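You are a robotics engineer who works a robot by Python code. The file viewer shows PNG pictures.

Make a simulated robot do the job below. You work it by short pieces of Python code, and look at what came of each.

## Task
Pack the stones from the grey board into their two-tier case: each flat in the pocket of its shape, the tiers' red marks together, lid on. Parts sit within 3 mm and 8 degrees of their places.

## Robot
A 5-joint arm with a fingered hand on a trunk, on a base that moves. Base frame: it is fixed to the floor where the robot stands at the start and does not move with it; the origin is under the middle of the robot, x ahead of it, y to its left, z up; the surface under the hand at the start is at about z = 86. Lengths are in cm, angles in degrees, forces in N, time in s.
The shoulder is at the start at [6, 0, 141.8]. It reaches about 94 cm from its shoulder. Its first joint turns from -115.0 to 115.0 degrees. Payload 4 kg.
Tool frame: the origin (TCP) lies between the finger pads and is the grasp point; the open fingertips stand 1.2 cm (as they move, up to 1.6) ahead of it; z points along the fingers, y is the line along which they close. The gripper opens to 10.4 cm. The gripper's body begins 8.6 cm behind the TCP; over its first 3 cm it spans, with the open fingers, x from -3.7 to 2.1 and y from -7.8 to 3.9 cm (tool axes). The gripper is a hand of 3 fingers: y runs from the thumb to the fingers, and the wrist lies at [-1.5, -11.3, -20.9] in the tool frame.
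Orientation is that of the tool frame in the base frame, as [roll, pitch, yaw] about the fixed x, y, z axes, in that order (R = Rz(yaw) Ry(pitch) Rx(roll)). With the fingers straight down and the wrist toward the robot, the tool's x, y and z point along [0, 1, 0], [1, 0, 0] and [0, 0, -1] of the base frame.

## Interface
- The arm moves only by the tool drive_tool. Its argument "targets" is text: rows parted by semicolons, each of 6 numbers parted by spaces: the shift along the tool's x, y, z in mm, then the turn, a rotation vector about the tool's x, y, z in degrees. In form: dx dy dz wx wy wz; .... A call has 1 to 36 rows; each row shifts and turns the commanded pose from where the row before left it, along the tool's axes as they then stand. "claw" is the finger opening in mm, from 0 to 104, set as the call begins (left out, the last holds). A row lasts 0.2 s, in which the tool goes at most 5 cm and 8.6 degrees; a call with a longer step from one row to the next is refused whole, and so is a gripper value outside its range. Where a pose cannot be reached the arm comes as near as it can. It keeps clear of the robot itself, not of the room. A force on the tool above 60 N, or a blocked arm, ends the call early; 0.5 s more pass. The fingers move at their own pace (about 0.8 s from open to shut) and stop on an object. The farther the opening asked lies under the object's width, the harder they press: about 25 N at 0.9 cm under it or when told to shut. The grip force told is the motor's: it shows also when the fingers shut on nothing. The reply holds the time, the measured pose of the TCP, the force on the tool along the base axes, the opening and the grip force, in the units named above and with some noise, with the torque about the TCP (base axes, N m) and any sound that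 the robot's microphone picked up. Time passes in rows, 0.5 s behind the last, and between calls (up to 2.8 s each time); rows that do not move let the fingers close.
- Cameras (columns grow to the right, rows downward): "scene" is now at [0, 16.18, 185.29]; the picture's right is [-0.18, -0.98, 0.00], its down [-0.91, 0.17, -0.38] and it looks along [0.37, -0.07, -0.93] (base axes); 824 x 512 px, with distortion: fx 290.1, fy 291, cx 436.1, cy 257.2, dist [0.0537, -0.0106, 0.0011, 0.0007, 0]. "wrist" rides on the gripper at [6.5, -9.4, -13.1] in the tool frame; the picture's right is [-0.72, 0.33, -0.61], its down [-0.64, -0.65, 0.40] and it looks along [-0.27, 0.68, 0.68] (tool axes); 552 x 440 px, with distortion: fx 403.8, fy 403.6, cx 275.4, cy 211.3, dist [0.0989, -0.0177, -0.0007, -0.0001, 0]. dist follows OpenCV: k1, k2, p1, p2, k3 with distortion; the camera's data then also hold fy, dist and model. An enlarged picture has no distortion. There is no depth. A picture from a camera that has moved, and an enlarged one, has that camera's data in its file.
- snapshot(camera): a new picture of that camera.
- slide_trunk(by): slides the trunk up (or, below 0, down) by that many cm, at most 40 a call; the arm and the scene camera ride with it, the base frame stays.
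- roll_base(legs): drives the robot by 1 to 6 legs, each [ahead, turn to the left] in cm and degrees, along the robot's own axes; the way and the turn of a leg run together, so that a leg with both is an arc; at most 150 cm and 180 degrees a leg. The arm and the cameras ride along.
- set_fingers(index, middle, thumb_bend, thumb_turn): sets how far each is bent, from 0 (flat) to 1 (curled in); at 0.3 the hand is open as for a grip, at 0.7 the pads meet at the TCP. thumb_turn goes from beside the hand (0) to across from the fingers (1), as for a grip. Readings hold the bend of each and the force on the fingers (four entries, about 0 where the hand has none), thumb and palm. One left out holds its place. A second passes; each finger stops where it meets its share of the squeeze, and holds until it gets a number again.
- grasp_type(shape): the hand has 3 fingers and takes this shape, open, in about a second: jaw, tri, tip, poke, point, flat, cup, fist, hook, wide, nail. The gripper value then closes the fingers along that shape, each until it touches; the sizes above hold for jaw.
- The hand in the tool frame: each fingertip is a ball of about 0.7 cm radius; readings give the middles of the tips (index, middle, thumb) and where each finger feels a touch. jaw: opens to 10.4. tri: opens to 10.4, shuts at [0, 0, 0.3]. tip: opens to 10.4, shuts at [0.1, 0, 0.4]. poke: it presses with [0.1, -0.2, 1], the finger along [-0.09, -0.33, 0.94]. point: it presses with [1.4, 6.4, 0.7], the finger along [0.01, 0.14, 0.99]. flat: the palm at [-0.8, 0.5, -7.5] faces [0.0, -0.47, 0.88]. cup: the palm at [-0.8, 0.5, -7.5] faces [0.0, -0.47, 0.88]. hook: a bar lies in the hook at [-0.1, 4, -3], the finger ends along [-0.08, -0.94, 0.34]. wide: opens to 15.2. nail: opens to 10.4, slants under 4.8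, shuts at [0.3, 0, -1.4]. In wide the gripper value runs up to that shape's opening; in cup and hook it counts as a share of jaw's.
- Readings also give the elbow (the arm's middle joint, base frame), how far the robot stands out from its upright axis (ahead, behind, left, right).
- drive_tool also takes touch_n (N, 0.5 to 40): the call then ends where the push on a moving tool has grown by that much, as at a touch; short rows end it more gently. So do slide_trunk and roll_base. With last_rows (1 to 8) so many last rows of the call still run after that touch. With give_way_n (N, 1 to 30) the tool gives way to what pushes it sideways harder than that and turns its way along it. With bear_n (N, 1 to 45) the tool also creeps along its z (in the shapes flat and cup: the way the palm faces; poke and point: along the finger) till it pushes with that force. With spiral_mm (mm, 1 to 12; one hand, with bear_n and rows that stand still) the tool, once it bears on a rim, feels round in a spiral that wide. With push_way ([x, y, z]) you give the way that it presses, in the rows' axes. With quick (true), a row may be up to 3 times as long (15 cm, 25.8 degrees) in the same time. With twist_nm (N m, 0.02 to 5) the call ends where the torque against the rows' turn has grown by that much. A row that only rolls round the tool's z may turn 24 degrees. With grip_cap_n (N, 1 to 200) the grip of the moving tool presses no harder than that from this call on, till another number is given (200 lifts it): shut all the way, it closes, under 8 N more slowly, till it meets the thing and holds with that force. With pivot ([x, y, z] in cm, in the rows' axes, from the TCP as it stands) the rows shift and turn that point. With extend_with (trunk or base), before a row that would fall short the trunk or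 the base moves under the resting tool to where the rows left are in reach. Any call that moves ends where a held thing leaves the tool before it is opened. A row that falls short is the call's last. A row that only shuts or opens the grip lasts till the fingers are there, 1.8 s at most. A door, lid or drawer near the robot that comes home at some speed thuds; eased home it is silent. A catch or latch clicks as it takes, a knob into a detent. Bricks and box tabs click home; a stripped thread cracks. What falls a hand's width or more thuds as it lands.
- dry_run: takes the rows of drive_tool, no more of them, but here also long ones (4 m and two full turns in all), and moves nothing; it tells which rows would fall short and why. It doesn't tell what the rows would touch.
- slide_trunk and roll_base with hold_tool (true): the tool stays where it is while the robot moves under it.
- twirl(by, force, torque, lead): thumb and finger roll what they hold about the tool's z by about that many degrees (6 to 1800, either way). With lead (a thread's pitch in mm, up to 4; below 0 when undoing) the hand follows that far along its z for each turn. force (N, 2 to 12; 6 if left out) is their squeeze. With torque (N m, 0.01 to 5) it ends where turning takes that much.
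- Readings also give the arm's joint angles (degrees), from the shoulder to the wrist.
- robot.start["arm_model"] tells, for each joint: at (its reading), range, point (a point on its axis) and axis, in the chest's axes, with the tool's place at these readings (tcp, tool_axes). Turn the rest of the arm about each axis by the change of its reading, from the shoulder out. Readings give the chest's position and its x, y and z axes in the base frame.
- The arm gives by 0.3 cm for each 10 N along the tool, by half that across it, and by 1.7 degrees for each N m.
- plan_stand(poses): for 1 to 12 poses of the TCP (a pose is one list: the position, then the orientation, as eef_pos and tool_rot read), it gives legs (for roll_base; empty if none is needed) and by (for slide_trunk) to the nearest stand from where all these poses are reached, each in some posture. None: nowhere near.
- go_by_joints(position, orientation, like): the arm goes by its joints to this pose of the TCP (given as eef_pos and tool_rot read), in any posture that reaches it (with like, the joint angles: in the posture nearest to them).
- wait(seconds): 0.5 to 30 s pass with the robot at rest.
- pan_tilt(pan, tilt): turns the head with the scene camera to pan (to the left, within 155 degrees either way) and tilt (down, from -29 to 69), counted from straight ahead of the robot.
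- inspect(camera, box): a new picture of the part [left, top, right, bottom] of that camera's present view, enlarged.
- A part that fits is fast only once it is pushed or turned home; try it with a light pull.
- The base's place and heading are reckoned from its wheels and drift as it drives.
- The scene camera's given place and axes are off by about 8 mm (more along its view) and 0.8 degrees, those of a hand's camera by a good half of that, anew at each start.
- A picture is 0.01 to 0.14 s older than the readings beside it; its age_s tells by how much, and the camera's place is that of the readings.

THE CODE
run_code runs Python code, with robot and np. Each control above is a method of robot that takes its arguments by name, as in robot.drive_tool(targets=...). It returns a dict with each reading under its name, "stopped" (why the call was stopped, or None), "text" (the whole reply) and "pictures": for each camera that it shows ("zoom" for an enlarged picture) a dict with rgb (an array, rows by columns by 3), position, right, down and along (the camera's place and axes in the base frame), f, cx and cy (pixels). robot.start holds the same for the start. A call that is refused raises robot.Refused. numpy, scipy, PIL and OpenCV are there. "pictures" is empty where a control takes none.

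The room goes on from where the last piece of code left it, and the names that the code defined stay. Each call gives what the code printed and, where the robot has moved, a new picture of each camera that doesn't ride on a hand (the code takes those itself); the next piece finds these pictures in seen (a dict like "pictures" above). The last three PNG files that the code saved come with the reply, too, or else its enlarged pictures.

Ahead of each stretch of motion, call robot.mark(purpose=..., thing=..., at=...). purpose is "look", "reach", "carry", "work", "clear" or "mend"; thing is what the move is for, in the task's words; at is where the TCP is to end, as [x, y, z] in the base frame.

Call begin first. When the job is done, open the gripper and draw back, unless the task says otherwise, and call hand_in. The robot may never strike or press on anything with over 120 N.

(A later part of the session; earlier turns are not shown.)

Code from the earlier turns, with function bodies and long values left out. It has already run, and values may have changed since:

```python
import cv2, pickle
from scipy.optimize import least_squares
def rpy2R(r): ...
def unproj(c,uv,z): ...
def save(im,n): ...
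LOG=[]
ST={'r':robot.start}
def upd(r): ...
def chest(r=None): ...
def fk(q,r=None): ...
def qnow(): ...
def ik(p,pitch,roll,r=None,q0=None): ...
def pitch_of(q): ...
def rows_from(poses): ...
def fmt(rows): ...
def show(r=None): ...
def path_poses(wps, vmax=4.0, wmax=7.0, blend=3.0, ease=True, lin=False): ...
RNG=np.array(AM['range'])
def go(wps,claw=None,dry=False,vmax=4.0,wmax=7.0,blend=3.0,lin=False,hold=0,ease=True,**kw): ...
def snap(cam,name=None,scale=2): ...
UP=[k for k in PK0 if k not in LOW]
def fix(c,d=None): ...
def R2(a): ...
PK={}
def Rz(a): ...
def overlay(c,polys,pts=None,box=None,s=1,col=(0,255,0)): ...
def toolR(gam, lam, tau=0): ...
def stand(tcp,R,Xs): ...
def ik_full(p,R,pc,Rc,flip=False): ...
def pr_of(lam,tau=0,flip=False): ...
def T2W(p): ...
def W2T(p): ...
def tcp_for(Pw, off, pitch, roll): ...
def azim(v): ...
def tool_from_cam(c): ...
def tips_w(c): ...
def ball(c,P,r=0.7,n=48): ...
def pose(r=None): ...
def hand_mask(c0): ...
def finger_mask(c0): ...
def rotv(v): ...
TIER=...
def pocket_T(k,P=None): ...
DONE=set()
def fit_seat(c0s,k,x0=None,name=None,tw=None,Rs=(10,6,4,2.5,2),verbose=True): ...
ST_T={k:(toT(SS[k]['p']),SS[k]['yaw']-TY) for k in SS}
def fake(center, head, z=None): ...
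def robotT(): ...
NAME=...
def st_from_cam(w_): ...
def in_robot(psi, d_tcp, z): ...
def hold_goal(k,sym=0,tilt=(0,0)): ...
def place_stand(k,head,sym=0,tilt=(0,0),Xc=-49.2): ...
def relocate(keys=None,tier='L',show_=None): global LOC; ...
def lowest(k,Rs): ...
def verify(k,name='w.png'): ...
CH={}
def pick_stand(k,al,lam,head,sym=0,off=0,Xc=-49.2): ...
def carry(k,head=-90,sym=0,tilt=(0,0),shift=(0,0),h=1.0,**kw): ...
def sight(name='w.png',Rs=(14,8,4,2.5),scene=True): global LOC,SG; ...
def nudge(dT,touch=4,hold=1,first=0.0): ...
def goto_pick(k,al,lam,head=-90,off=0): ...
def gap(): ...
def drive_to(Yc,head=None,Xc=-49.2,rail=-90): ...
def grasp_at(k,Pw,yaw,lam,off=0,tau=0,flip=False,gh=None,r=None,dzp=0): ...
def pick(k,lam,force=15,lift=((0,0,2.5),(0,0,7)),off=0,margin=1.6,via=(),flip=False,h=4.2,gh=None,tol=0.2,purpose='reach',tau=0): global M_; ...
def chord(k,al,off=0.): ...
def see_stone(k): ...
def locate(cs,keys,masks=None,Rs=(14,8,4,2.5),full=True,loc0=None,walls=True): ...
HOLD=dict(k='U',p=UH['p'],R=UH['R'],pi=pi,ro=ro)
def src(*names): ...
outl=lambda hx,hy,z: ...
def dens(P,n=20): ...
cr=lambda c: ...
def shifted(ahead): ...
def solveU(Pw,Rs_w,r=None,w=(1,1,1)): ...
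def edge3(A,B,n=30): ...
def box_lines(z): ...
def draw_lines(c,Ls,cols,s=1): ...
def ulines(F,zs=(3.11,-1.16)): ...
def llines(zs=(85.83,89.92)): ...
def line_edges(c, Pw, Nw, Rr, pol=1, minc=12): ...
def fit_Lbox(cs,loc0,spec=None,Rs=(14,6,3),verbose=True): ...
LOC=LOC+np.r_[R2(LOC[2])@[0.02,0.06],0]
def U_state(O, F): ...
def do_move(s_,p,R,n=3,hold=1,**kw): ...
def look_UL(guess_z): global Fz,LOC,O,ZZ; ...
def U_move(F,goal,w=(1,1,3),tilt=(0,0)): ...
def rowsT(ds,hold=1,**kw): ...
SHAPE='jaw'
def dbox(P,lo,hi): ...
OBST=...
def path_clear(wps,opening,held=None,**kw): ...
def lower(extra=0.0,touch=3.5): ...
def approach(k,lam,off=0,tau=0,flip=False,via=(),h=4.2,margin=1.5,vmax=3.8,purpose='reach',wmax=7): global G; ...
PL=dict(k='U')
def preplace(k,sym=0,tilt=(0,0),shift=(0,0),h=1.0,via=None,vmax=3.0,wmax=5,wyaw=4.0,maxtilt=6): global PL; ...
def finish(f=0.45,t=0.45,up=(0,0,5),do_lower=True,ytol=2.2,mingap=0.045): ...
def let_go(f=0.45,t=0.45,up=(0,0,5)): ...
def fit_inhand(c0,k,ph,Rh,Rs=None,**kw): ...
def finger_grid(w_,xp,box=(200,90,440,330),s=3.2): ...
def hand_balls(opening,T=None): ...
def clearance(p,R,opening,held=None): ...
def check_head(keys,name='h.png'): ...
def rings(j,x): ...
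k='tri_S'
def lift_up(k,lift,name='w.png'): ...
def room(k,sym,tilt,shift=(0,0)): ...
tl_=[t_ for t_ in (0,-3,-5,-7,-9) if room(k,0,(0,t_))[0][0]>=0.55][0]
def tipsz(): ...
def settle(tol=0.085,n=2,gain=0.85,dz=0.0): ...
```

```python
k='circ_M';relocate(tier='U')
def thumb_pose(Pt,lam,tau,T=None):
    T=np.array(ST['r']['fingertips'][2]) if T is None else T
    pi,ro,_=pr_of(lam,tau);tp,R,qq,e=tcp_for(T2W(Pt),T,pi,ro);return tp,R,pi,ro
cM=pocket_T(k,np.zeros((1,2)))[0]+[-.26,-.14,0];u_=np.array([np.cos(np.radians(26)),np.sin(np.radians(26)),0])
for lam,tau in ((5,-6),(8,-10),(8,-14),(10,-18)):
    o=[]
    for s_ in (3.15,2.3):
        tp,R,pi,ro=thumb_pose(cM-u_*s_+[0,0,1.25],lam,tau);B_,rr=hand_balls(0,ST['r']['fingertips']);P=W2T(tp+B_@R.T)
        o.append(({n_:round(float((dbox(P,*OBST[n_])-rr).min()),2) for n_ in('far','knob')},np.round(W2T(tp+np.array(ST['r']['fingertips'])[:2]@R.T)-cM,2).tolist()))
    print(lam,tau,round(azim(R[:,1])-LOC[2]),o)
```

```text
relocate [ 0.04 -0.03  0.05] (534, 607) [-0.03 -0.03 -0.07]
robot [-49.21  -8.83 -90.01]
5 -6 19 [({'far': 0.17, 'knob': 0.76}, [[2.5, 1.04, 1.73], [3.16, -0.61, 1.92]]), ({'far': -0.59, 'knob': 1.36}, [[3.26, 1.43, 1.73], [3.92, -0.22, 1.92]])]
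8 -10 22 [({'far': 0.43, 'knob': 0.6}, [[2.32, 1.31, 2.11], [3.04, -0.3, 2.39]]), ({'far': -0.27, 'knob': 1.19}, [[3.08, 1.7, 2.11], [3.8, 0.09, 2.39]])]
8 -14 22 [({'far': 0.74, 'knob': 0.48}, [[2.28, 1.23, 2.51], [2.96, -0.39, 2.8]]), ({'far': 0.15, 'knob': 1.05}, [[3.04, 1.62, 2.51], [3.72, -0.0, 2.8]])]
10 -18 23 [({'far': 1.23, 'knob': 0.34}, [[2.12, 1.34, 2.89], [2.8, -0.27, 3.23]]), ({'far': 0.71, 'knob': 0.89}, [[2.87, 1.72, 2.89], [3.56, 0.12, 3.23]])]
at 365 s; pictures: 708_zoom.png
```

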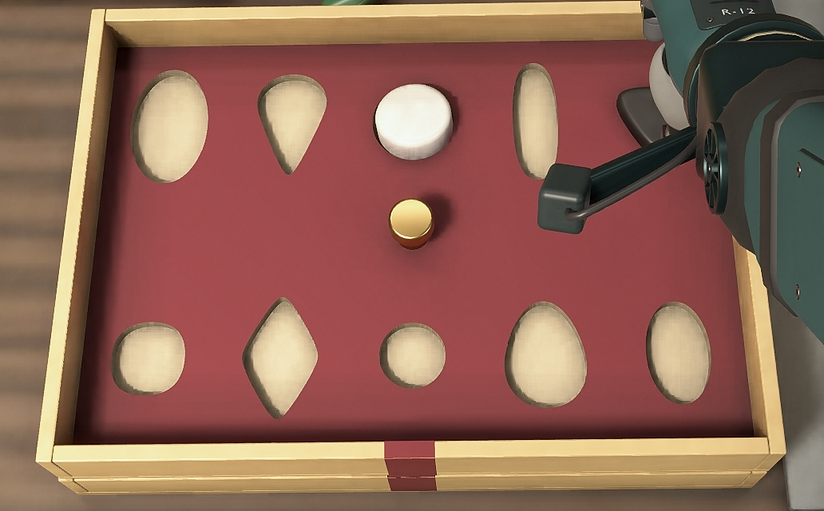

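```python
u_=np.array([np.cos(np.radians(30)),np.sin(np.radians(30)),0]);Tt=np.array([0,-2.58,.31]);Tall=[[.6,2.45,.4],[-1.1,2.45,.4],Tt]
tp,R,pi,ro=thumb_pose(cM-u_*3.15+[0,0,1.27],12,-17,Tt);uW=Rz(LOC[2])@u_
for s_ in (0,.9):
    B_,rr=hand_balls(0,Tall);P=W2T(tp+uW*s_+B_@R.T);print({n_:round(float((dbox(P,*OBST[n_])-rr).min()),2) for n_ in('far','knob')},azim(R[:,1])-LOC[2])
wps=[(tp+[0,0,3.2]+uW*.3,pi,ro),(tp+[0,0,1.0],pi,ro)];print(path_clear(wps,3.5,blend=1.5))
robot.mark(purpose='mend',thing=NAME[k],at=[float(v) for v in tp+uW*.8])
r=go(wps,claw=35,vmax=3,blend=1.5,hold=1);show()
w_=snap('wrist');c=fix(w_);L=locate([c],UP,[hand_mask(w_)|finger_mask(w_)]);pt_,Rt=tool_from_cam(w_)
A0=L['tw'](np.array([cM-u_*3.15+[0,0,1.27]]))[0];d=A0-(pt_+Rt@np.array(r['fingertips'][2]));print('to start',d,L['n'])
save(overlay(c,[ball(c,t) for t in tips_w(w_)[[0,2]]],s=1.5),'w.png')
```

```text
{'far': 1.66, 'knob': 0.43} 25.40050094872369
{'far': 0.96, 'knob': 0.98} 25.40050094872369
((1.05, 'knob', 6), np.float64(0.0), np.float64(122.0))
stopped None | time_s 366.8 | eef_pos [60.93, 15.0, 95.95] | tool_rot [163.1, 11.0, 114.6] | contact_force [-0.5, 0.5, 0.1] | moment [-0.01, 0.03, 0.0] | gripper_width 3.68 | grip_force 0.1 | bend [0.57, 0.57, 0.56, 1.0] | finger forces [0.1, 0.0, 0.1, 0.1, 0.1, 0.1] | fingertips [[0.65, 2.57, 0.46], [-1.07, 2.54, 0.41], [-0.01, -2.55, 0.28]] | joint angles [-103.3, 34.7, 0.0, 122.0, 0.0, -31.4, -13.4] | robot x, y, heading [6.05, 4.51, -86.7] | chest position [6.2, 4.13, 117.99] | stands out [28.6, 28.6, 60.3, 32.6] | 
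to start [-0.2   0.3  -2.47] (153, 153)
at 367 s; pictures: scene, w.png
```

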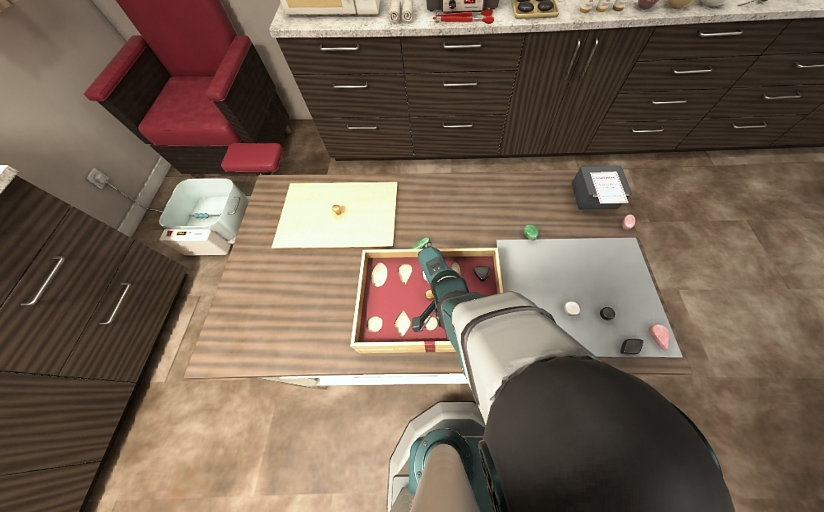

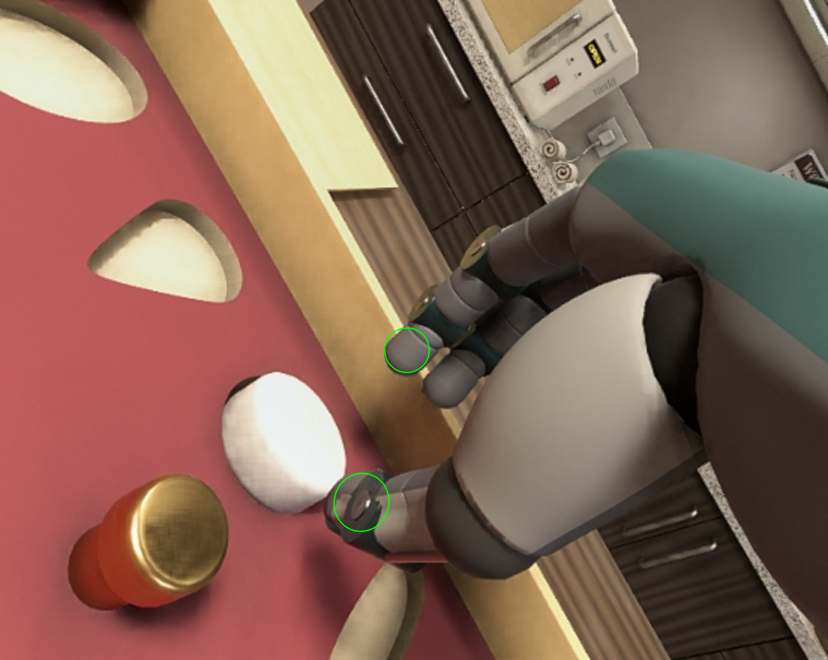

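```python
print(r['text']);print(tp,ik(tp+[0,0,1],pi,ro),fk(qnow())[0]);print(RNG)
ps,qs,e=path_poses([(pose()[0]+d,pi,ro)],0.5,3,0,True,True);print(robot.dry_run(targets=fmt(rows_from(ps)))['text'])
```

```text
time_s: 366.8
eef_pos: [60.93, 15.0, 95.95]
tool_rot: [163.1, 11.0, 114.6]
contact_force: [-0.5, 0.5, 0.1]
moment: [-0.01, 0.03, 0.0]
gripper_width: 3.68
grip_force: 0.1
shape: jaw
bend: [0.57, 0.57, 0.56, 1.0]
finger forces: [0.1, 0.0, 0.1, 0.1, 0.1, 0.1]
fingertips: [[0.65, 2.57, 0.46], [-1.07, 2.54, 0.41], [-0.01, -2.55, 0.28]]
joint angles: [-103.3, 34.7, 0.0, 122.0, 0.0, -31.4, -13.4]
elbow: [28.09, 4.66, 143.88]
out of reach, approached as far as the arm can: row 5 (row 5: the arm would meet the robot's body; short by 0.4 cm and 1.0 degrees)
joints allow a turn about the tool's z of: [0.0, 0.0]
trunk travel left (down, up): [-69.3, 29.7]
robot x, y, heading: [6.05, 4.51, -86.7]
stands out: [28.6, 28.6, 60.3, 32.6]
chest position: [6.2, 4.13, 117.99]
chest axes: [[0.0583, -0.9983, -0.0001], [0.9983, 0.0583, -0.0002], [0.0002, -0.0001, 1.0]]
head pan, tilt: [90.1, 62.1]
[60.66 15.42 93.45] (array([-103.75,   37.15,    0.  ,  121.88,    0.  ,  -34.21,  -14.02]), np.float64(7.349911209636134e-14)) [60.85 15.06 95.99]
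[[-112.  112.]
 [ -18.  155.]
 [   0.    0.]
 [   2.  147.]
 [   0.    0.]
 [-115.  115.]
 [-172.  172.]]
would fall short: row 2, 3, 4, 5 (row 2: the arm would meet the robot's body; short by 0.4 cm and 0.0 degrees; the last pose is in reach with the trunk moved by 5.0 cm; with extend_with the robot looks for a place from which the rows are in reach)
fingertips at the last pose, as now bent (base frame): [[62.8, 17.1, 93.8], [63.5, 15.6, 94.1], [58.7, 14.2, 92.5]]
at 367 s; pictures: scene
```

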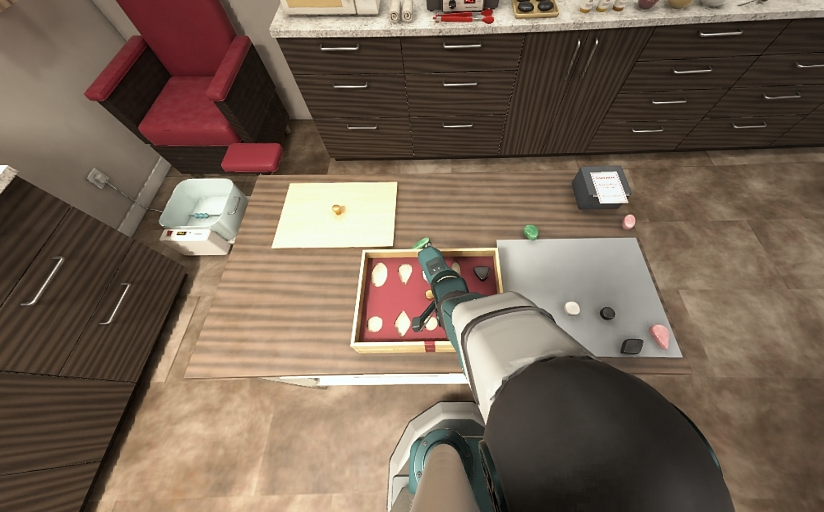

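```python
def dry(wps,vmax=1.0,**kw):
    ps,qs,e=path_poses(wps,vmax,5,0,True,True);t_=robot.dry_run(targets=fmt(rows_from(ps)[:36]))['text'].split('\n')[0];return qs[-1].round(1),t_[:150]
for az,lam,tau in ((30,12,-17),(40,12,-17),(30,18,-17),(30,6,-17),(30,12,-12),(45,12,-12)):
    u_=np.array([np.cos(np.radians(az)),np.sin(np.radians(az)),0]);uW=Rz(LOC[2])@u_
    tp,R,pi,ro=thumb_pose(cM-u_*3.15+[0,0,1.27],lam,tau,Tt);print(az,lam,tau,dry([(tp,pi,ro),(tp+uW*.9,pi,ro)]))
```

```text
30 12 -17 (array([-104. ,   39.4,    0. ,  119.8,    0. ,  -34.4,  -14. ]), "would fall short: row 2, 3, 4, 5 (row 2: the arm would meet the robot's body; short by 0.8 cm and 0.0 degrees; the last pose is in reach with the trun")
40 12 -17 (array([-103.6,   39.5,    0. ,  119.5,    0. ,  -34.2,  -14. ]), "would fall short: row 4, 5 (row 4: the arm would meet the robot's body; short by 0.5 cm and 0.0 degrees; the last pose is in reach with the trunk move")
30 18 -17 (array([-104.7,   39.7,    0. ,  120.5,    0. ,  -36.8,  -20.7]), "would fall short: row 1, 2, 3, 4, 5 (row 1: the arm would meet the robot's body; short by 0.4 cm and 1.0 degrees; the last pose is in reach with the t")
30 6 -17 (array([-103.2,   39.3,    0. ,  119.4,    0. ,  -33. ,   -7.1]), 'every row is in reach')
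30 12 -12 (array([-104.1,   38.9,    0. ,  117.1,    0. ,  -26.2,  -15.3]), "would fall short: row 1, 2, 3, 4, 5 (row 1: the arm would meet the robot's body; short by 0.3 cm and 1.0 degrees; the last pose is in reach with the t")
45 12 -12 (array([-103.6,   39.1,    0. ,  116.6,    0. ,  -25.9,  -15.3]), "would fall short: row 5 (row 5: the arm would meet the robot's body; short by 0.5 cm and 0.0 degrees; the last pose is in reach with the trunk moved b")
at 367 s; pictures: scene
```

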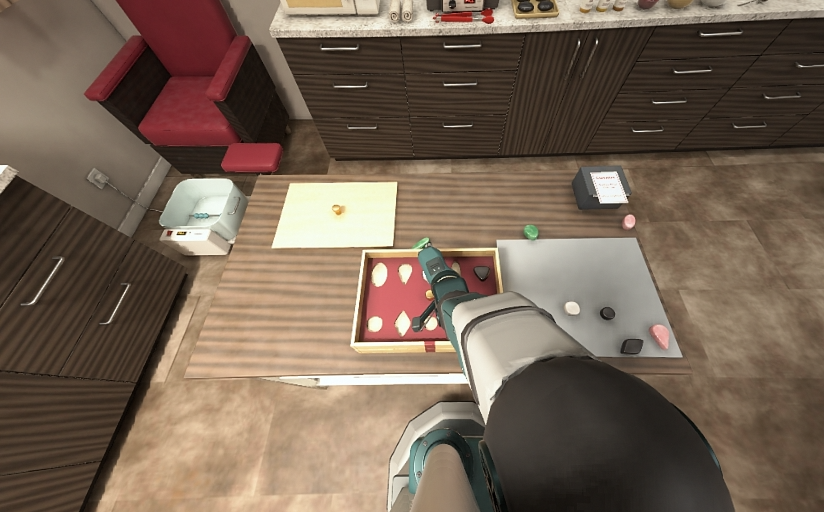

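```python
u_=np.array([np.cos(np.radians(34)),np.sin(np.radians(34)),0]);uW=Rz(LOC[2])@u_;Tt=np.array(ST['r']['fingertips'][2])
A0=L['tw'](np.array([cM-u_*3.2+[0,0,1.27]]))[0];pi,ro,_=pr_of(4,-17)
r_=st_from_cam(w_);p=A0.copy()
for _ in range(3): qq,e=ik(p,pi,ro,r_);R=fk(qq,r_)[1];p=A0-R@Tt
tp=pose()[0]+p-pt_
for s_ in (0,.95):
    B_,rr=hand_balls(0,ST['r']['fingertips']);P=W2T(p+uW*s_+B_@R.T);print({n_:round(float((dbox(P,*OBST[n_])-rr).min()),2) for n_ in('far','knob')},azim(R[:,1])-LOC[2])
wps=[(tp+[0,0,1.0],pi,ro),(tp,pi,ro),(tp+uW*.95,pi,ro)];o=dry(wps,0.6);print(o)
if 'every' in o[1]:
    ps,qs,e=path_poses(wps,0.5,5,0,True,True);r=upd(robot.drive_tool(targets=fmt(rows_from(ps)+[np.zeros(6)]),touch_n=3.5));show();print(r.get('touch'))
    x=verify(k)
```

```text
{'far': 1.22, 'knob': 0.93} 16.416245025019236
{'far': 0.58, 'knob': 1.37} 16.416245025019236
(array([-102.8,   39.3,    0. ,  119.2,    0. ,  -32.7,   -4.7]), 'every row is in reach')
stopped None | time_s 368.8 | eef_pos [61.87, 15.35, 93.58] | tool_rot [163.1, 3.4, 108.7] | contact_force [-0.3, -1.5, 0.8] | moment [-0.03, 0.05, 0.01] | gripper_width 3.66 | grip_force 0.1 | bend [0.57, 0.57, 0.56, 1.0] | finger forces [0.0, 0.1, 0.1, 0.0, 0.8, 0.1] | fingertips [[0.65, 2.57, 0.46], [-1.07, 2.54, 0.41], [-0.03, -2.75, 0.28]] | joint angles [-102.9, 39.1, 0.0, 119.3, 0.0, -32.5, -4.3] | robot x, y, heading [6.05, 4.51, -86.7] | chest position [6.19, 4.14, 117.99] | stands out [28.6, 28.6, 61.4, 32.6] | 
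[None, None, [0.1, -2.31, 0.96]]
seat circ_M dxyz [0.02 0.07 0.16] yaw,tilt [-0.02 -0.07  0.18] (56, 56) [(array([ 0.09, -0.01,  0.06,  0.16]), (140, 140))]
at 369 s; pictures: scene, w.png
```

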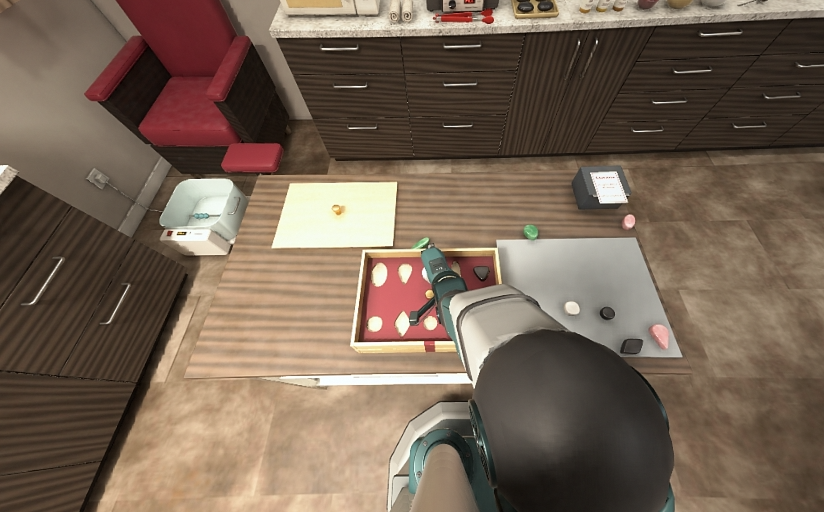

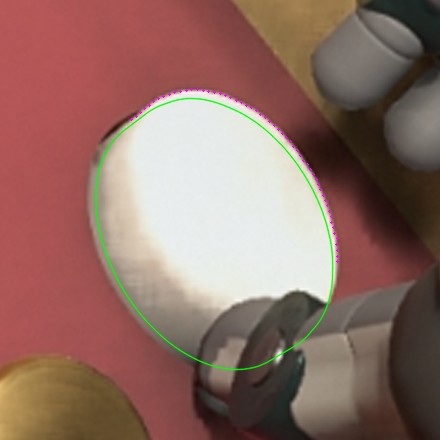

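```python
p,R=pose();q=qnow()
robot.mark(purpose='clear',thing=NAME[k],at=[float(v) for v in p+[0,0,4.5]])
wps=[(p-uW*.25+[0,0,.6],pitch_of(q),q[6]),(p+Rz(LOC[2])@[-.5,-1.0,4.6],50,q[6])];print(path_clear(wps,None,blend=1,lin=True))
r=go(wps,vmax=2,blend=1,lin=True);print(r['contact_force'],[l for l in r['text'].split('\n') if 'reach' in l])
w_=snap('wrist');x,V=fit_seat([w_],k,name='w.png')
# how far left the first joint may turn, for a short and a long reach
for dd in (42,52,63,72):
    o=[]
    for ps_ in (10,13,16,19,22):
        ps,qs,e=path_poses([(in_robot(ps_,dd,93),53,0)],4,8,0,False,False);t_=robot.dry_run(targets=fmt(rows_from(ps)[:36]))['text'];o.append((round(qs[-1][0]),'every' in t_))
    print(dd,o)
```

```text
((1.24, 'far', 15), np.float64(0.0), np.float64(119.2))
[0.3, 0.6, 0.5] []
seat circ_M dxyz [0.05 0.08 0.16] yaw,tilt [-0.02  0.18  0.58] (84, 86) [(array([ 0.06, -0.06,  0.33,  0.05]), (151, 152))]
42 [(-98, True), (-101, True), (-104, False), (-107, False), (-110, False)]
52 [(-98, True), (-101, True), (-104, False), (-107, False), (-110, False)]
63 [(-99, True), (-102, True), (-105, False), (-108, False), (-111, False)]
72 [(-99, True), (-102, True), (-105, True), (-108, False), (-111, False)]
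at 370 s; pictures: scene, w.png
```

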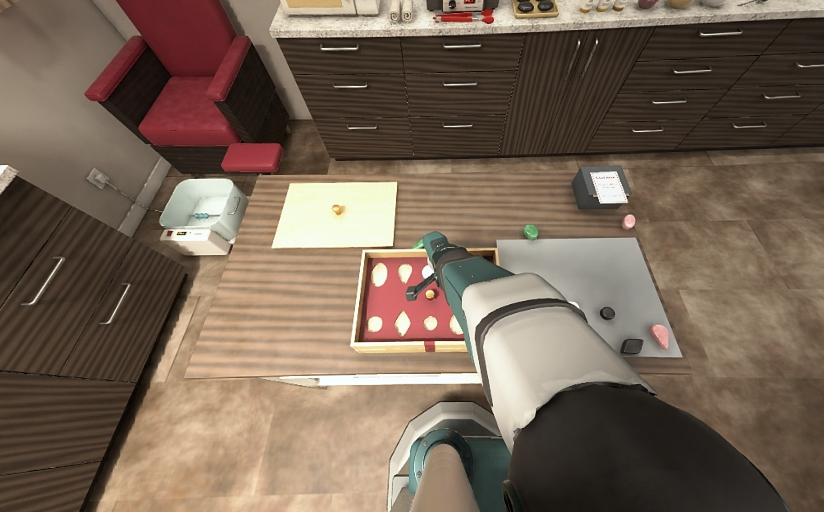

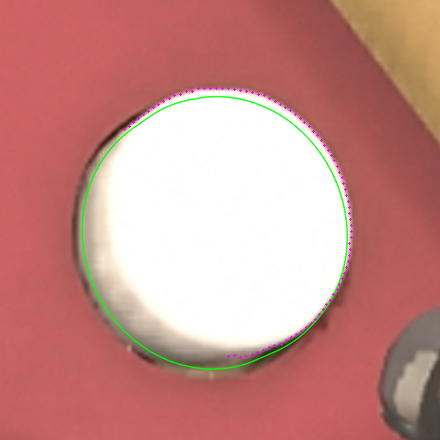

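```python
DONE.add('circ_M');SHAPE='tip';CH.clear();k='dia_S'
def qcheck(tcpT,R,Yc,head,z=None):
    r=fake((-49.2,Yc),head,z);pc,Rc=chest(r);pi,ro,e=ik_full(T2W(tcpT),Rz(LOC[2])@R,pc,Rc);qq,e2=ik(T2W(tcpT),pi,ro,r);return qq[[0,1,3,5,6]].round(0),round(e2,2)
def stands(k,al,lam,h1,h2,off=0,sym=0):
    p1,y1=ST_T[k];(pf,df),(pt,dt)=chord(k,al,off);mid=(pf+pt)/2
    Y1,s1=pick_stand(k,al,lam,h1,off=off);t1=np.r_[p1[:2]+R2(y1)@mid,p1[2]+1.6]
    t2=np.r_[PK[k]['c']+R2(sym)@mid,92.6];sh=6*R2(h2)[:,0];R2_=toolR(al+sym,lam);s2=stand(t2,R2_,-49.2+sh[0]);Y2=s2[2]-sh[1]
    print(al,lam,'dev',round(df),round(dt),'pick Y%.1f psi%.0f d%.0f'%(Y1,s1[0],s1[1]),qcheck(t1,toolR(al+y1,lam),Y1,h1),'place Y%.1f psi%.0f d%.0f'%(Y2,s2[0],s2[1]),qcheck(t2,R2_,Y2,h2))
for al in (60,63):
    for lam in (10,15,20,25): stands(k,al,lam,-62,-62)
for lam in (10,15,20): stands(k,62,lam,-90,-60)
print(sorted(set(round(rpy2R(r['tool_rot'])[2,0],2) for r in LOG if r.get('shape')=='tip' and r['grip_force']>8)))
```

```text
60 10 dev 3 3 pick Y-33.9 psi-16 d25 (array([-46.,  33., 148., -39., -16.]), np.float64(0.0)) place Y-31.3 psi47 d47 (array([-109.,   41.,  106.,   -5.,  -16.]), np.float64(0.0))
60 15 dev 3 3 pick Y-29.3 psi-22 d26 (array([-41.,  34., 146., -40., -24.]), np.float64(0.0)) place Y-22.4 psi41 d41 (array([-103.,   35.,  120.,  -15.,  -24.]), np.float64(0.0))
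60 20 dev 3 3 pick Y-24.7 psi-27 d27 (array([-35.,  35., 144., -40., -31.]), np.float64(0.0)) place Y-15.7 psi36 d36 (array([-98.,  31., 130., -22., -31.]), np.float64(0.0))
60 25 dev 3 3 pick Y-20.2 psi-32 d28 (array([-30.,  37., 141., -42., -38.]), np.float64(0.0)) place Y-10.4 psi31 d32 (array([-93.,  29., 137., -30., -38.]), np.float64(0.0))
63 10 dev 1 1 pick Y-35.8 psi-13 d24 (array([-49.,  33., 149., -40., -16.]), np.float64(0.0)) place Y-36.0 psi50 d51 (array([-112.,   45.,   98.,   -1.,  -16.]), np.float64(0.0))
63 15 dev 1 1 pick Y-31.3 psi-19 d25 (array([-43.,  33., 148., -41., -24.]), np.float64(0.0)) place Y-26.3 psi44 d43 (array([-106.,   37.,  115.,  -12.,  -24.]), np.float64(0.0))
63 20 dev 1 1 pick Y-27.0 psi-24 d26 (array([-38.,  35., 146., -42., -31.]), np.float64(0.0)) place Y-18.9 psi39 d38 (array([-101.,   33.,  126.,  -20.,  -31.]), np.float64(0.0))
63 25 dev 1 1 pick Y-22.7 psi-29 d27 (array([-33.,  36., 144., -43., -38.]), np.float64(0.0)) place Y-13.3 psi34 d34 (array([-96.,  31., 134., -28., -38.]), np.float64(0.0))
62 10 dev 2 2 pick Y-33.8 psi-14 d27 (array([-76.,  33., 144., -35., -16.]), np.float64(0.0)) place Y-34.3 psi49 d49 (array([-109.,   43.,  102.,   -3.,  -16.]), np.float64(0.0))
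62 15 dev 2 2 pick Y-29.0 psi-20 d28 (array([-70.,  34., 142., -36., -24.]), np.float64(0.0)) place Y-24.9 psi43 d42 (array([-103.,   36.,  118.,  -13.,  -24.]), np.float64(0.0))
62 20 dev 2 2 pick Y-24.2 psi-25 d29 (array([-65.,  36., 140., -37., -31.]), np.float64(0.0)) place Y-17.8 psi38 d37 (array([-98.,  32., 128., -21., -31.]), np.float64(0.0))
[np.float64(-0.13), np.float64(0.21), np.float64(0.24), np.float64(0.25), np.float64(0.26), np.float64(0.29), np.float64(0.3), np.float64(0.31), np.float64(0.33), np.float64(0.34), np.float64(0.35), np.float64(0.37), np.float64(0.38), np.float64(0.39), np.float64(0.6), np.float64(0.63)]
at 370 s; pictures: none, as the robot has not moved
```

```python
def both(al,lam,h):
    k='dia_S';p1,y1=ST_T[k];Y1,s1=pick_stand(k,al,lam,h);sh=6*R2(h)[:,0];s2=stand(np.r_[PK[k]['c']+[.09,-.1],92.6],toolR(al,lam),-49.2+sh[0]);return Y1,s2[2]-sh[1]
for al in (58,60,62,64):
    lam=least_squares(lambda x:np.subtract(*both(al,x[0],-54)),[12]).x[0];print(al,round(lam,1),both(al,lam,-54));stands('dia_S',al,lam,-54,-54)
for Yc in (-30,-32,-34):
    for lam in (0,3,6):
        r_=fake((-49.2,Yc),-54,123);g=grasp_at('long_S',T2W(ST_T['long_S'][0]),ST_T['long_S'][1]+LOC[2],lam,r=r_)
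        print(Yc,lam,'al %.0f'%g['al'],g['dev'],g['q'][[0,1,3]].round(0),round(g['e'],2),clearance(g['tp'],g['R'],g['wd']),clearance(g['tp'],g['R'],g['wd']+1.2))
r_=fake((-49.2,-32),-54,123);g=grasp_at('dia_S',T2W(ST_T['dia_S'][0]),ST_T['dia_S'][1]+LOC[2],12,r=r_);print(g['al'],g['q'],ik(g['tp']+[0,0,10],g['pi'],g['ro'],r_))
```

```text
58 5.8 (np.float64(-37.039010603631695), np.float64(-37.03901060363181))
58 5.833246188550441 dev 5 5 pick Y-37.0 psi-12 d24 (array([-42.,  32., 150., -40., -10.]), np.float64(0.0)) place Y-36.8 psi50 d51 (array([-104.,   45.,   98.,   -0.,  -10.]), np.float64(0.0))
60 7.3 (np.float64(-36.9266229983137), np.float64(-36.9266229983137))
60 7.323701915379615 dev 3 3 pick Y-36.9 psi-12 d24 (array([-42.,  32., 150., -40., -12.]), np.float64(0.0)) place Y-36.7 psi50 d51 (array([-104.,   45.,   98.,   -1.,  -12.]), np.float64(0.0))
62 8.8 (np.float64(-36.813311485222826), np.float64(-36.81331148524316))
62 8.835211204709184 dev 2 2 pick Y-36.8 psi-12 d23 (array([-42.,  32., 150., -41., -14.]), np.float64(0.0)) place Y-36.6 psi50 d51 (array([-104.,   44.,   99.,   -1.,  -14.]), np.float64(0.0))
64 10.4 (np.float64(-36.699190914464225), np.float64(-36.699190914464204))
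64 10.372854120141824 dev 1 1 pick Y-36.7 psi-12 d23 (array([-42.,  33., 150., -41., -17.]), np.float64(0.0)) place Y-36.5 psi51 d50 (array([-105.,   44.,   99.,   -2.,  -17.]), np.float64(0.0))
-30 0 al 79 (11, 11) [-84.  74.  58.] 0.0 (0.76, 'far', 8) (0.5, 'far', 8)
-30 3 al 83 (7, 7) [-84.  74.  57.] 0.0 (0.65, 'far', 8) (0.4, 'far', 8)
-30 6 al 88 (2, 2) [-84.  74.  58.] 0.0 (0.51, 'far', 8) (0.27, 'far', 8)
-32 0 al 80 (9, 9) [-85.  76.  53.] 0.0 (0.79, 'far', 8) (0.54, 'far', 8)
-32 3 al 85 (5, 5) [-85.  76.  53.] 0.0 (0.68, 'far', 8) (0.44, 'far', 8)
-32 6 al 89 (1, 1) [-86.  76.  53.] 0.0 (0.53, 'far', 8) (0.3, 'far', 8)
-34 0 al 82 (8, 8) [-86.  78.  48.] 0.0 (0.83, 'far', 8) (0.57, 'far', 8)
-34 3 al 86 (4, 4) [-87.  78.  47.] 0.0 (0.71, 'far', 8) (0.47, 'far', 8)
-34 6 al 90 (0, 0) [-87.  78.  48.] 0.0 (0.56, 'far', 8) (0.33, 'far', 8)
59.10212451390498 [-35.12  44.67   0.   144.44   0.   -47.75 -19.45] (array([-35.12,  20.81,   0.  , 150.52,   0.  , -29.97, -19.45]), np.float64(2.1316282072803006e-14))
at 370 s; pictures: none, as the robot has not moved
```

```python
k='dia_S'
for lam in (10,11,12):
    Yc,s_=pick_stand(k,62,lam,-90);r_=fake((-49.2,Yc),-90);g=grasp_at(k,T2W(ST_T[k][0]),ST_T[k][1]+LOC[2],lam,r=r_);print(lam,round(Yc,1),g['al'],g['q'][3],ik(g['tp']+[0,0,4.2],g['pi'],g['ro'],r_)[0][3],both(62,lam,-52)[1])
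robot.mark(purpose='reach',thing=NAME[k],at=[float(v) for v in T2W(ST_T[k][0])+[0,0,1.6]])
r=upd(robot.grasp_type(shape='tip'));SHAPE='tip';print(r['fingertips'],r['finger forces'])
goto_pick(k,62,10.3);see_stone(k);see_stone('drop')
check_head(['circ_M','tri_S'])
```

```text
10 -33.8 62.10317146798789 143.61335068916918 145.45649739817858 -34.14742138055871
11 -32.8 62.11562956201223 143.33493820396575 145.18096550786262 -32.07060618900068
12 -31.8 62.12765736914449 143.03240063649702 144.8823553505915 -30.116711664802892
[[0.0, 5.34, 0.42], [-0.87, -0.36, -4.52], [0.03, -5.75, 0.21]] [0.1, 0.0, 0.0, 0.0, 0.1, 0.0]
stand -33.5 [-14.  27. -39.  52.]
legs [[24.7, 0.0]]
base [-49.08 -33.38 -89.36] None [] grip 9.49
relocate [-0.27  0.87  0.28] (593, 644) [-0.05 -0.04 -0.06]
robot [-49.03 -34.03 -89.64]
head view dia_S [-0.  0.  0.] 0.0 0
head view drop [-0.31 -0.22  0.  ] -0.0 0
seat circ_M dxyz [0.   0.02 0.21] yaw,tilt [0.03 0.53 0.21] (79, 79) [(array([-0.  ,  0.  ,  0.04, -0.07]), (311, 344))]
seat tri_S dxyz [-0.1   0.15  0.1 ] yaw,tilt [-0.02 -0.42  1.76] (76, 77) [(array([-0.04, -0.02,  0.03,  0.05]), (183, 199))]
at 381 s; pictures: scene, h.png
```

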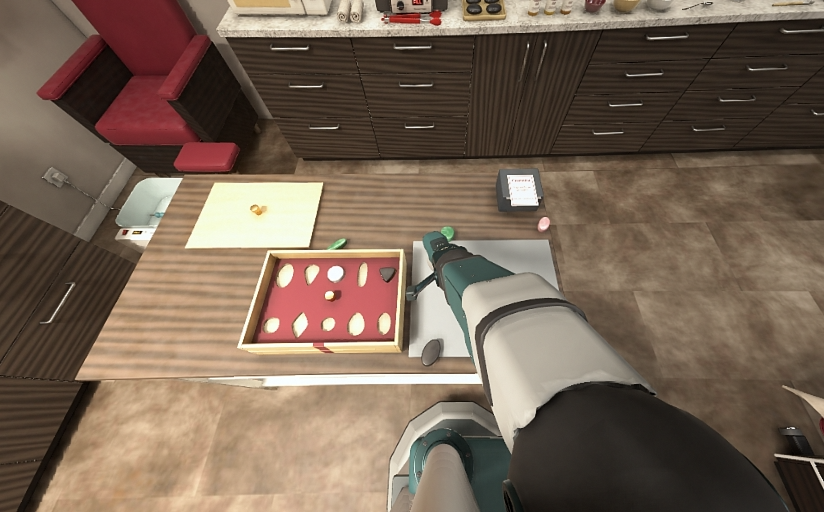

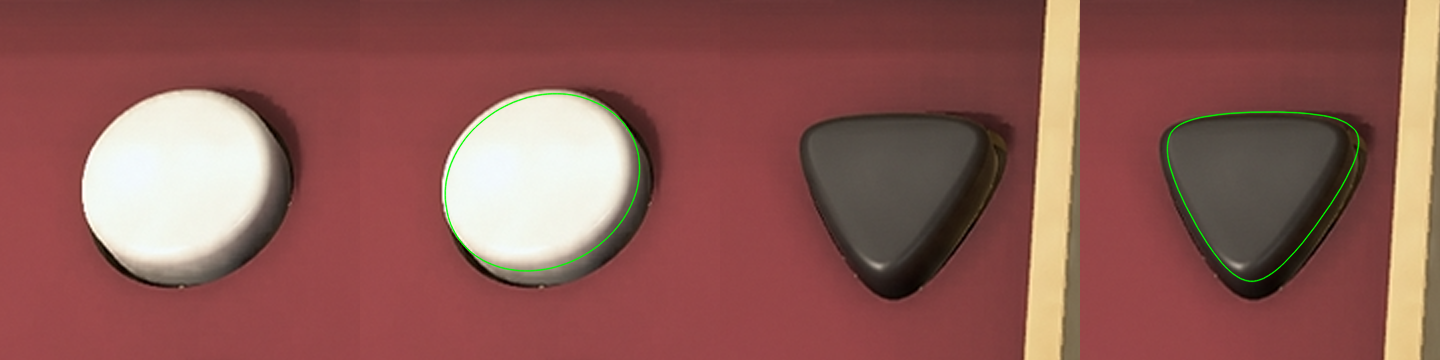

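```python
k='dia_S'
g=grasp_at(k,T2W(ST_T[k][0]),ST_T[k][1]+LOC[2],10.3);print(g['al'],g['dev'])
ok=pick(k,10.3,force=12,lift=((0,0,2.5),(2.5,2,7),(7,10,9.7)),gh=1.3);print(ok,HOLD['p'],ST['r']['fingertips'])
```

```text
62.850800332032264 (1, 1)
at grasp: clear (21.2, 'near', 12) e 0.00
path 0 ((8.64, 'right', 0), np.float64(0.0), np.float64(145.9))
al 63 (1, 1) wd 3.5 [-76.58  33.51   0.   144.08   0.   -35.79 -16.8 ] F [0.1, 0.1, -0.5] 5.01
stone [ 46.45 -32.31  86.53] moved [ 0.21  0.01 -0.  ] yaw -58.6 d 0.3 inliers 77 77
second look [ 0.05 -0.04  0.  ] 0.1 52 54 al 62.6 to go: across -0.02 along -0.02 up 0.03
closed 3.04 [11.7, 0.1, 0.1, 0.0, 11.7, 0.0] [[0.04, 1.69, 0.44], None, [-0.04, -1.79, 0.33]] F [-0.5, -0.2, 0.1]
shift on closing [ 0.06  0.22  0.06  0.07 -0.09 -0.69] (81, 81)
lift path ((18.26, 'right', 17), np.float64(0.0), np.float64(144.6))
shift on lifting [-0.03 -0.02  0.01 -0.43 -0.23  1.06] (80, 81) 3.06 [11.2, 0.1, 0.0, 0.0, 11.2, 0.0]
True [0.2  0.04 1.54] [[0.12, 2.04, 0.38], [-0.88, -0.18, -5.83], [0.01, -2.29, 0.29]]
at 391 s; pictures: scene, a.png, w.png
```

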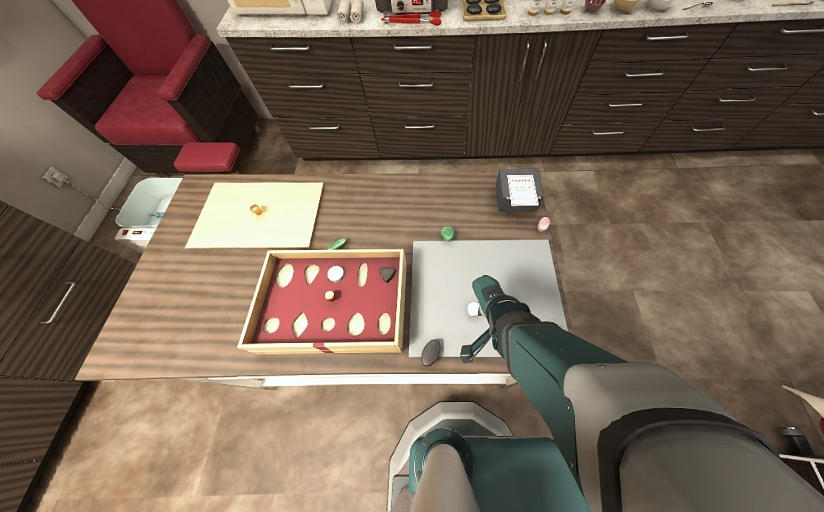

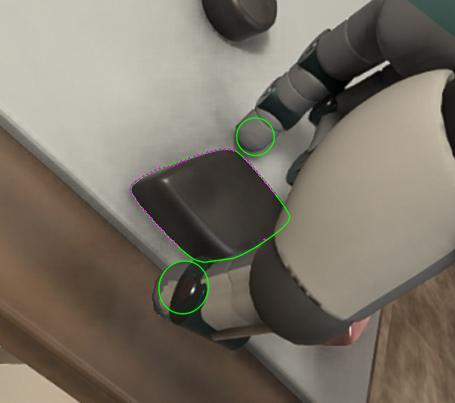

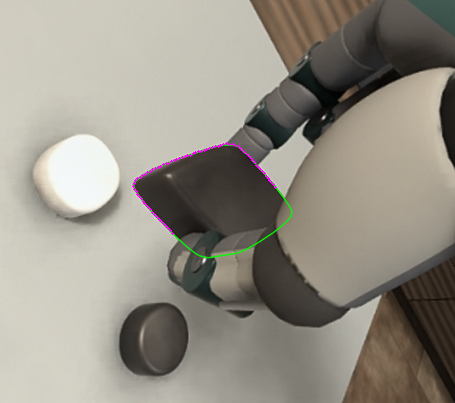

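```python
Yc,s_=place_stand(k,-51.5);print(Yc,s_,robotT(),room(k,0,(0,0)))
Yn=robotT()[1];drive_to(Yn if abs(Yc-Yn)<1.2 else Yc,-51.5);relocate(tier='U')
if preplace(k): sight()
print([l for l in ST['r']['text'].split('\n') if 'reach' in l])
```

```text
-34.50920244878049 (np.float64(49.32464002293661), np.float64(48.59902888999724), np.float64(-39.204851389894976), np.float64(51.804614940911634)) [-49.05 -34.16 -89.68] ((1.97, 'near', 17), 'low end -0.16', 'centre -0.16')
legs [[0.0, 38.2]]
base [-49.07 -34.13 -50.72] None [] grip 3.01
relocate [-0.22  0.22  0.61] (460, 507) [ 0.03  0.   -0.04]
robot [-49.23 -33.85 -51.33]
plan q [-100.27   40.37    0.    104.89    0.     -3.46  -16.83] orientation error [-0.18 -0.24 -0.01] e 0.00
path 2 ((1.39, 'near', 34), np.float64(0.0), np.float64(133.8))
F [-0.3, 0.4, -1.0] 2.95 [11.2, 0.0, 0.1, 0.0, 11.2, 0.0]
in hand [ 0.02  0.02  0.02  0.37  0.07 -2.93  0.    0.    0.  ] (81, 82)  | tier [ 0.15  0.09  0.01  0.03  0.07 -0.01] (112, 121)
OFFSET (table axes) [ 0.08 -0.05  0.96] tilt x,y, yaw [-0.08 -0.27 -3.06]
[]
at 396 s; pictures: scene, w.png
```

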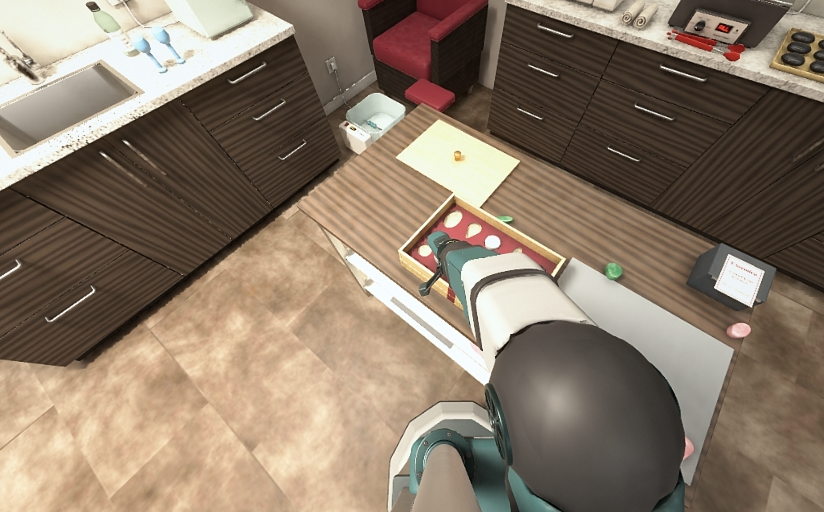

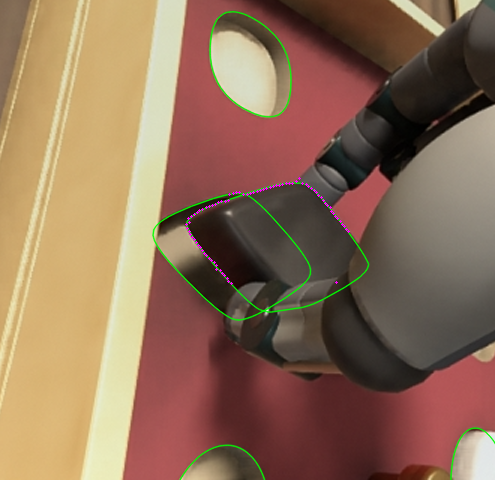

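```python
lower();sight(name='a.png');print('gap',gap())
if settle() and abs(SG['er'][2])<1.6: let_go(f=0.45,t=0.45,up=(0,0,4.8))
```

```text
move [-0.12  0.07 -1.12] to depth 0.16 er [-1.28 -1.68 -0.09] clear (2.08, 'near', 6)
stop: None F [0.4, 1.2, 1.7] [13.5, 0.0, 0.0, 0.0, 10.9, 0.1]
in hand [-0.03 -0.03  0.02  0.47 -0.38  0.64  0.    0.    0.  ] (68, 77)  | tier [ 0.01 -0.02  0.04  0.1   0.03  0.03] (102, 109)
OFFSET (table axes) [-0.02 -0.01 -0.04] tilt x,y, yaw [-1.04 -2.43  0.51]
gap 0.10519763154640256
  off [-0.02 -0.01] yaw 0.5 tips [1.06 7.36 1.27]
tips [ 2.09 -0.18 -2.37] open to 39 side -0.00
F [-0.5, 0.5, 0.1] 3.77 [0.1, 0.0, 0.1, 0.1, 0.0, 0.0]
seat dia_S dxyz [-0.08 -0.03  0.06] yaw,tilt [-2.37 -2.3  -3.02] (73, 88) [(array([ 0.1 ,  0.02, -0.  ,  0.08]), (134, 140))]
NOT SEATED?
at 399 s; pictures: scene, a.png, w.png
```

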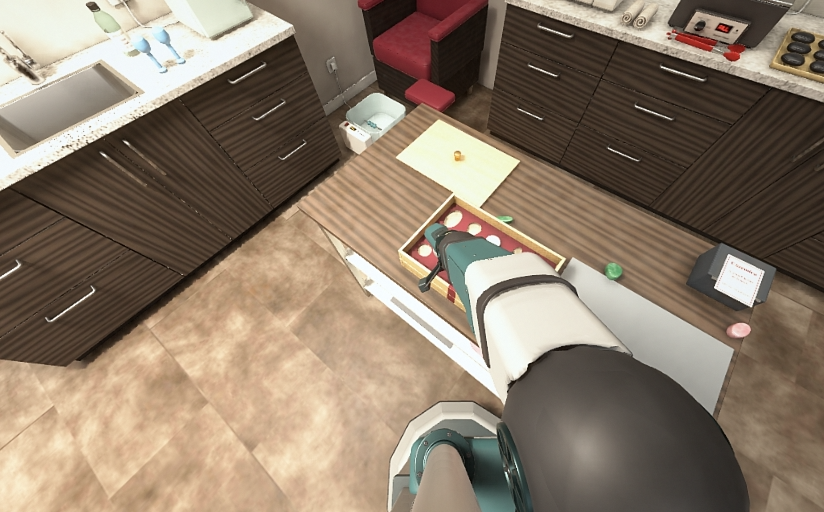

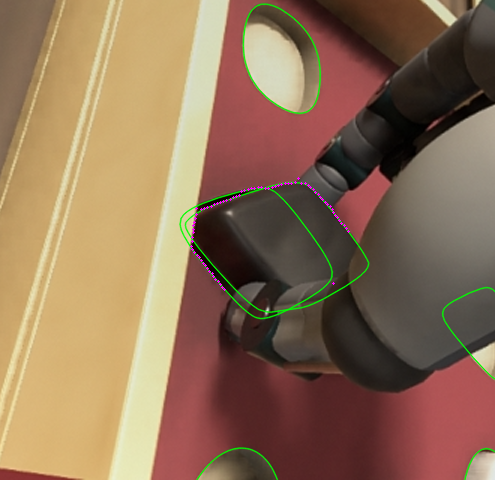

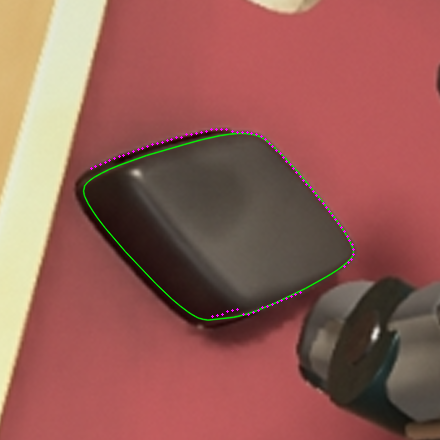

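```python
DONE.add('dia_S');k='long_S';relocate(tier='U');P,yw,n=see_stone(k)
for tau in (0,4):
    for lam in (2,4,6):
        g=grasp_at(k,T2W(ST_T[k][0]),ST_T[k][1]+LOC[2],lam,off=-0.3,tau=tau,gh=1.32);print(tau,lam,'al %.0f'%g['al'],g['dev'],g['q'][[0,1,3]].round(0),round(g['e'],2),clearance(g['tp'],g['R'],g['wd']+1.2),clearance(g['tp']+[0,0,2],g['R'],g['wd']+1.2))
for lam in (33,36,39):
    for h in (-52,-48):
        t2=np.r_[PK[k]['c']+[.4,-.1],92.6];sh=6*R2(h)[:,0];R_=toolR(89,lam,4);s2=stand(t2,R_,-49.2+sh[0]);Y2=s2[2]-sh[1];print(lam,h,round(Y2,1),np.round(s2),qcheck(t2,R_,Y2,h))
```

```text
relocate [-0.17 -0.05 -0.05] (250, 260) [ 0.03  0.   -0.03]
robot [-49.22 -33.88 -51.36]
head view long_S [-0.1  -0.04  0.  ] -0.2 47
0 2 al 84 (5, 6) [-83.  71.  53.] 0.0 (0.7, 'far', 8) (1.57, 'far', 8)
0 4 al 87 (3, 3) [-84.  71.  53.] 0.0 (0.62, 'far', 8) (1.49, 'far', 8)
0 6 al 90 (0, 0) [-84.  71.  54.] 0.0 (0.52, 'far', 8) (1.4, 'far', 8)
4 2 al 85 (5, 5) [-84.  74.  46.] 0.0 (1.16, 'far', 8) (2.04, 'far', 8)
4 4 al 88 (2, 2) [-84.  74.  46.] 0.0 (1.06, 'far', 8) (1.95, 'far', 8)
4 6 al 91 (-1, -1) [-84.  74.  46.] 0.0 (0.95, 'far', 8) (1.85, 'far', 8)
33 -52 -63.9 [ 51.  67. -69.  45.] (array([-103.,   73.,   44.,   18.,  -51.]), np.float64(0.0))
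33 -48 -63.8 [ 51.  66. -68.  45.] (array([-99.,  72.,  47.,  17., -51.]), np.float64(0.0))
36 -52 -59.2 [ 49.  63. -64.  43.] (array([-101.,   64.,   63.,    6.,  -54.]), np.float64(0.0))
36 -48 -59.1 [ 49.  62. -64.  43.] (array([-97.,  63.,  65.,   5., -54.]), np.float64(0.0))
39 -52 -55.3 [ 47.  59. -60.  41.] (array([-99.,  59.,  75.,  -3., -57.]), np.float64(0.0))
39 -48 -55.2 [ 47.  59. -60.  41.] (array([-95.,  58.,  77.,  -3., -57.]), np.float64(0.0))
at 399 s; pictures: 785_zoom.png, 787_zoom.png
```

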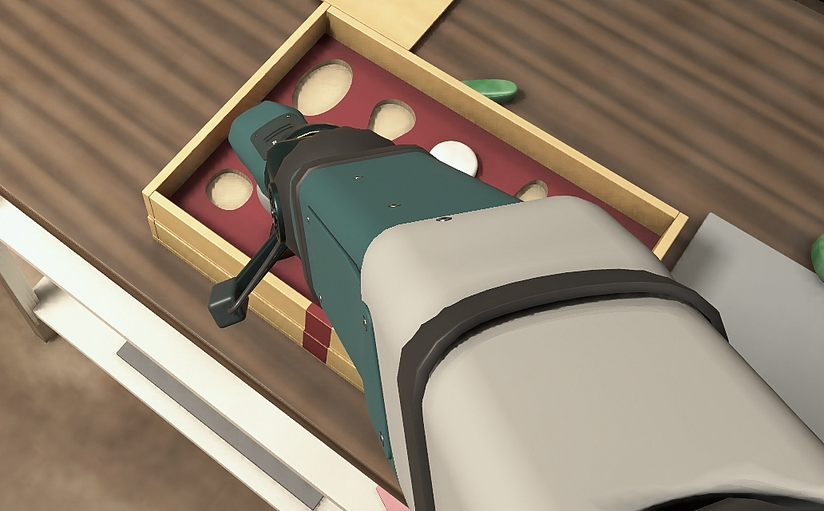

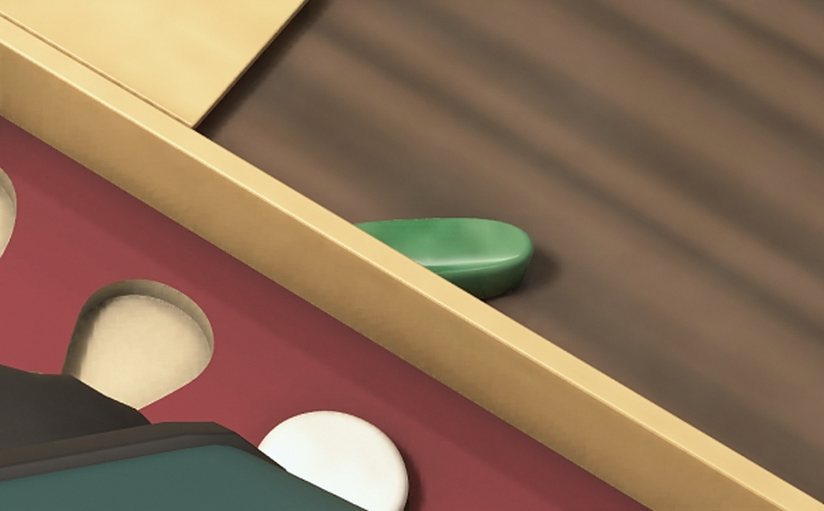

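```python
ST_T[k]=(ST_T[k][0]+[-.09,-.02,0],ST_T[k][1])
r=approach(k,5,off=-0.2,tau=3,margin=1.4);print([l for l in r['text'].split('\n') if 'reach' in l])
def case_mask(w_,L=None):
    c=fix(w_);uu,vv=np.meshgrid(np.arange(0,552,2),np.arange(0,440,2));P=np.array(unproj(c,np.c_[uu.ravel(),vv.ravel()].astype(float),94.25))
    Q=W2T(P) if L is None else np.c_[(P[:,:2]-L['loc'][:2])@R2(L['loc'][2]),P[:,2]]
    m=((np.abs(Q[:,0])<12.6)&(np.abs(Q[:,1])<18.1)).reshape(uu.shape).astype(np.uint8);return cv2.resize(m,(552,440),interpolation=cv2.INTER_NEAREST)
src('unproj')
w_=snap('wrist','w.png')
```

```text
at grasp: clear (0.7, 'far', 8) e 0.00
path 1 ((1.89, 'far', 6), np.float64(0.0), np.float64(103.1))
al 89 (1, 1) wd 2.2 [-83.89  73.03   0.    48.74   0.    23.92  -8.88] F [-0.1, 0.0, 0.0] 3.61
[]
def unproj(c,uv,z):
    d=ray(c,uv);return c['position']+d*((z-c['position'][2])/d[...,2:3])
at 402 s; pictures: scene, w.png
```

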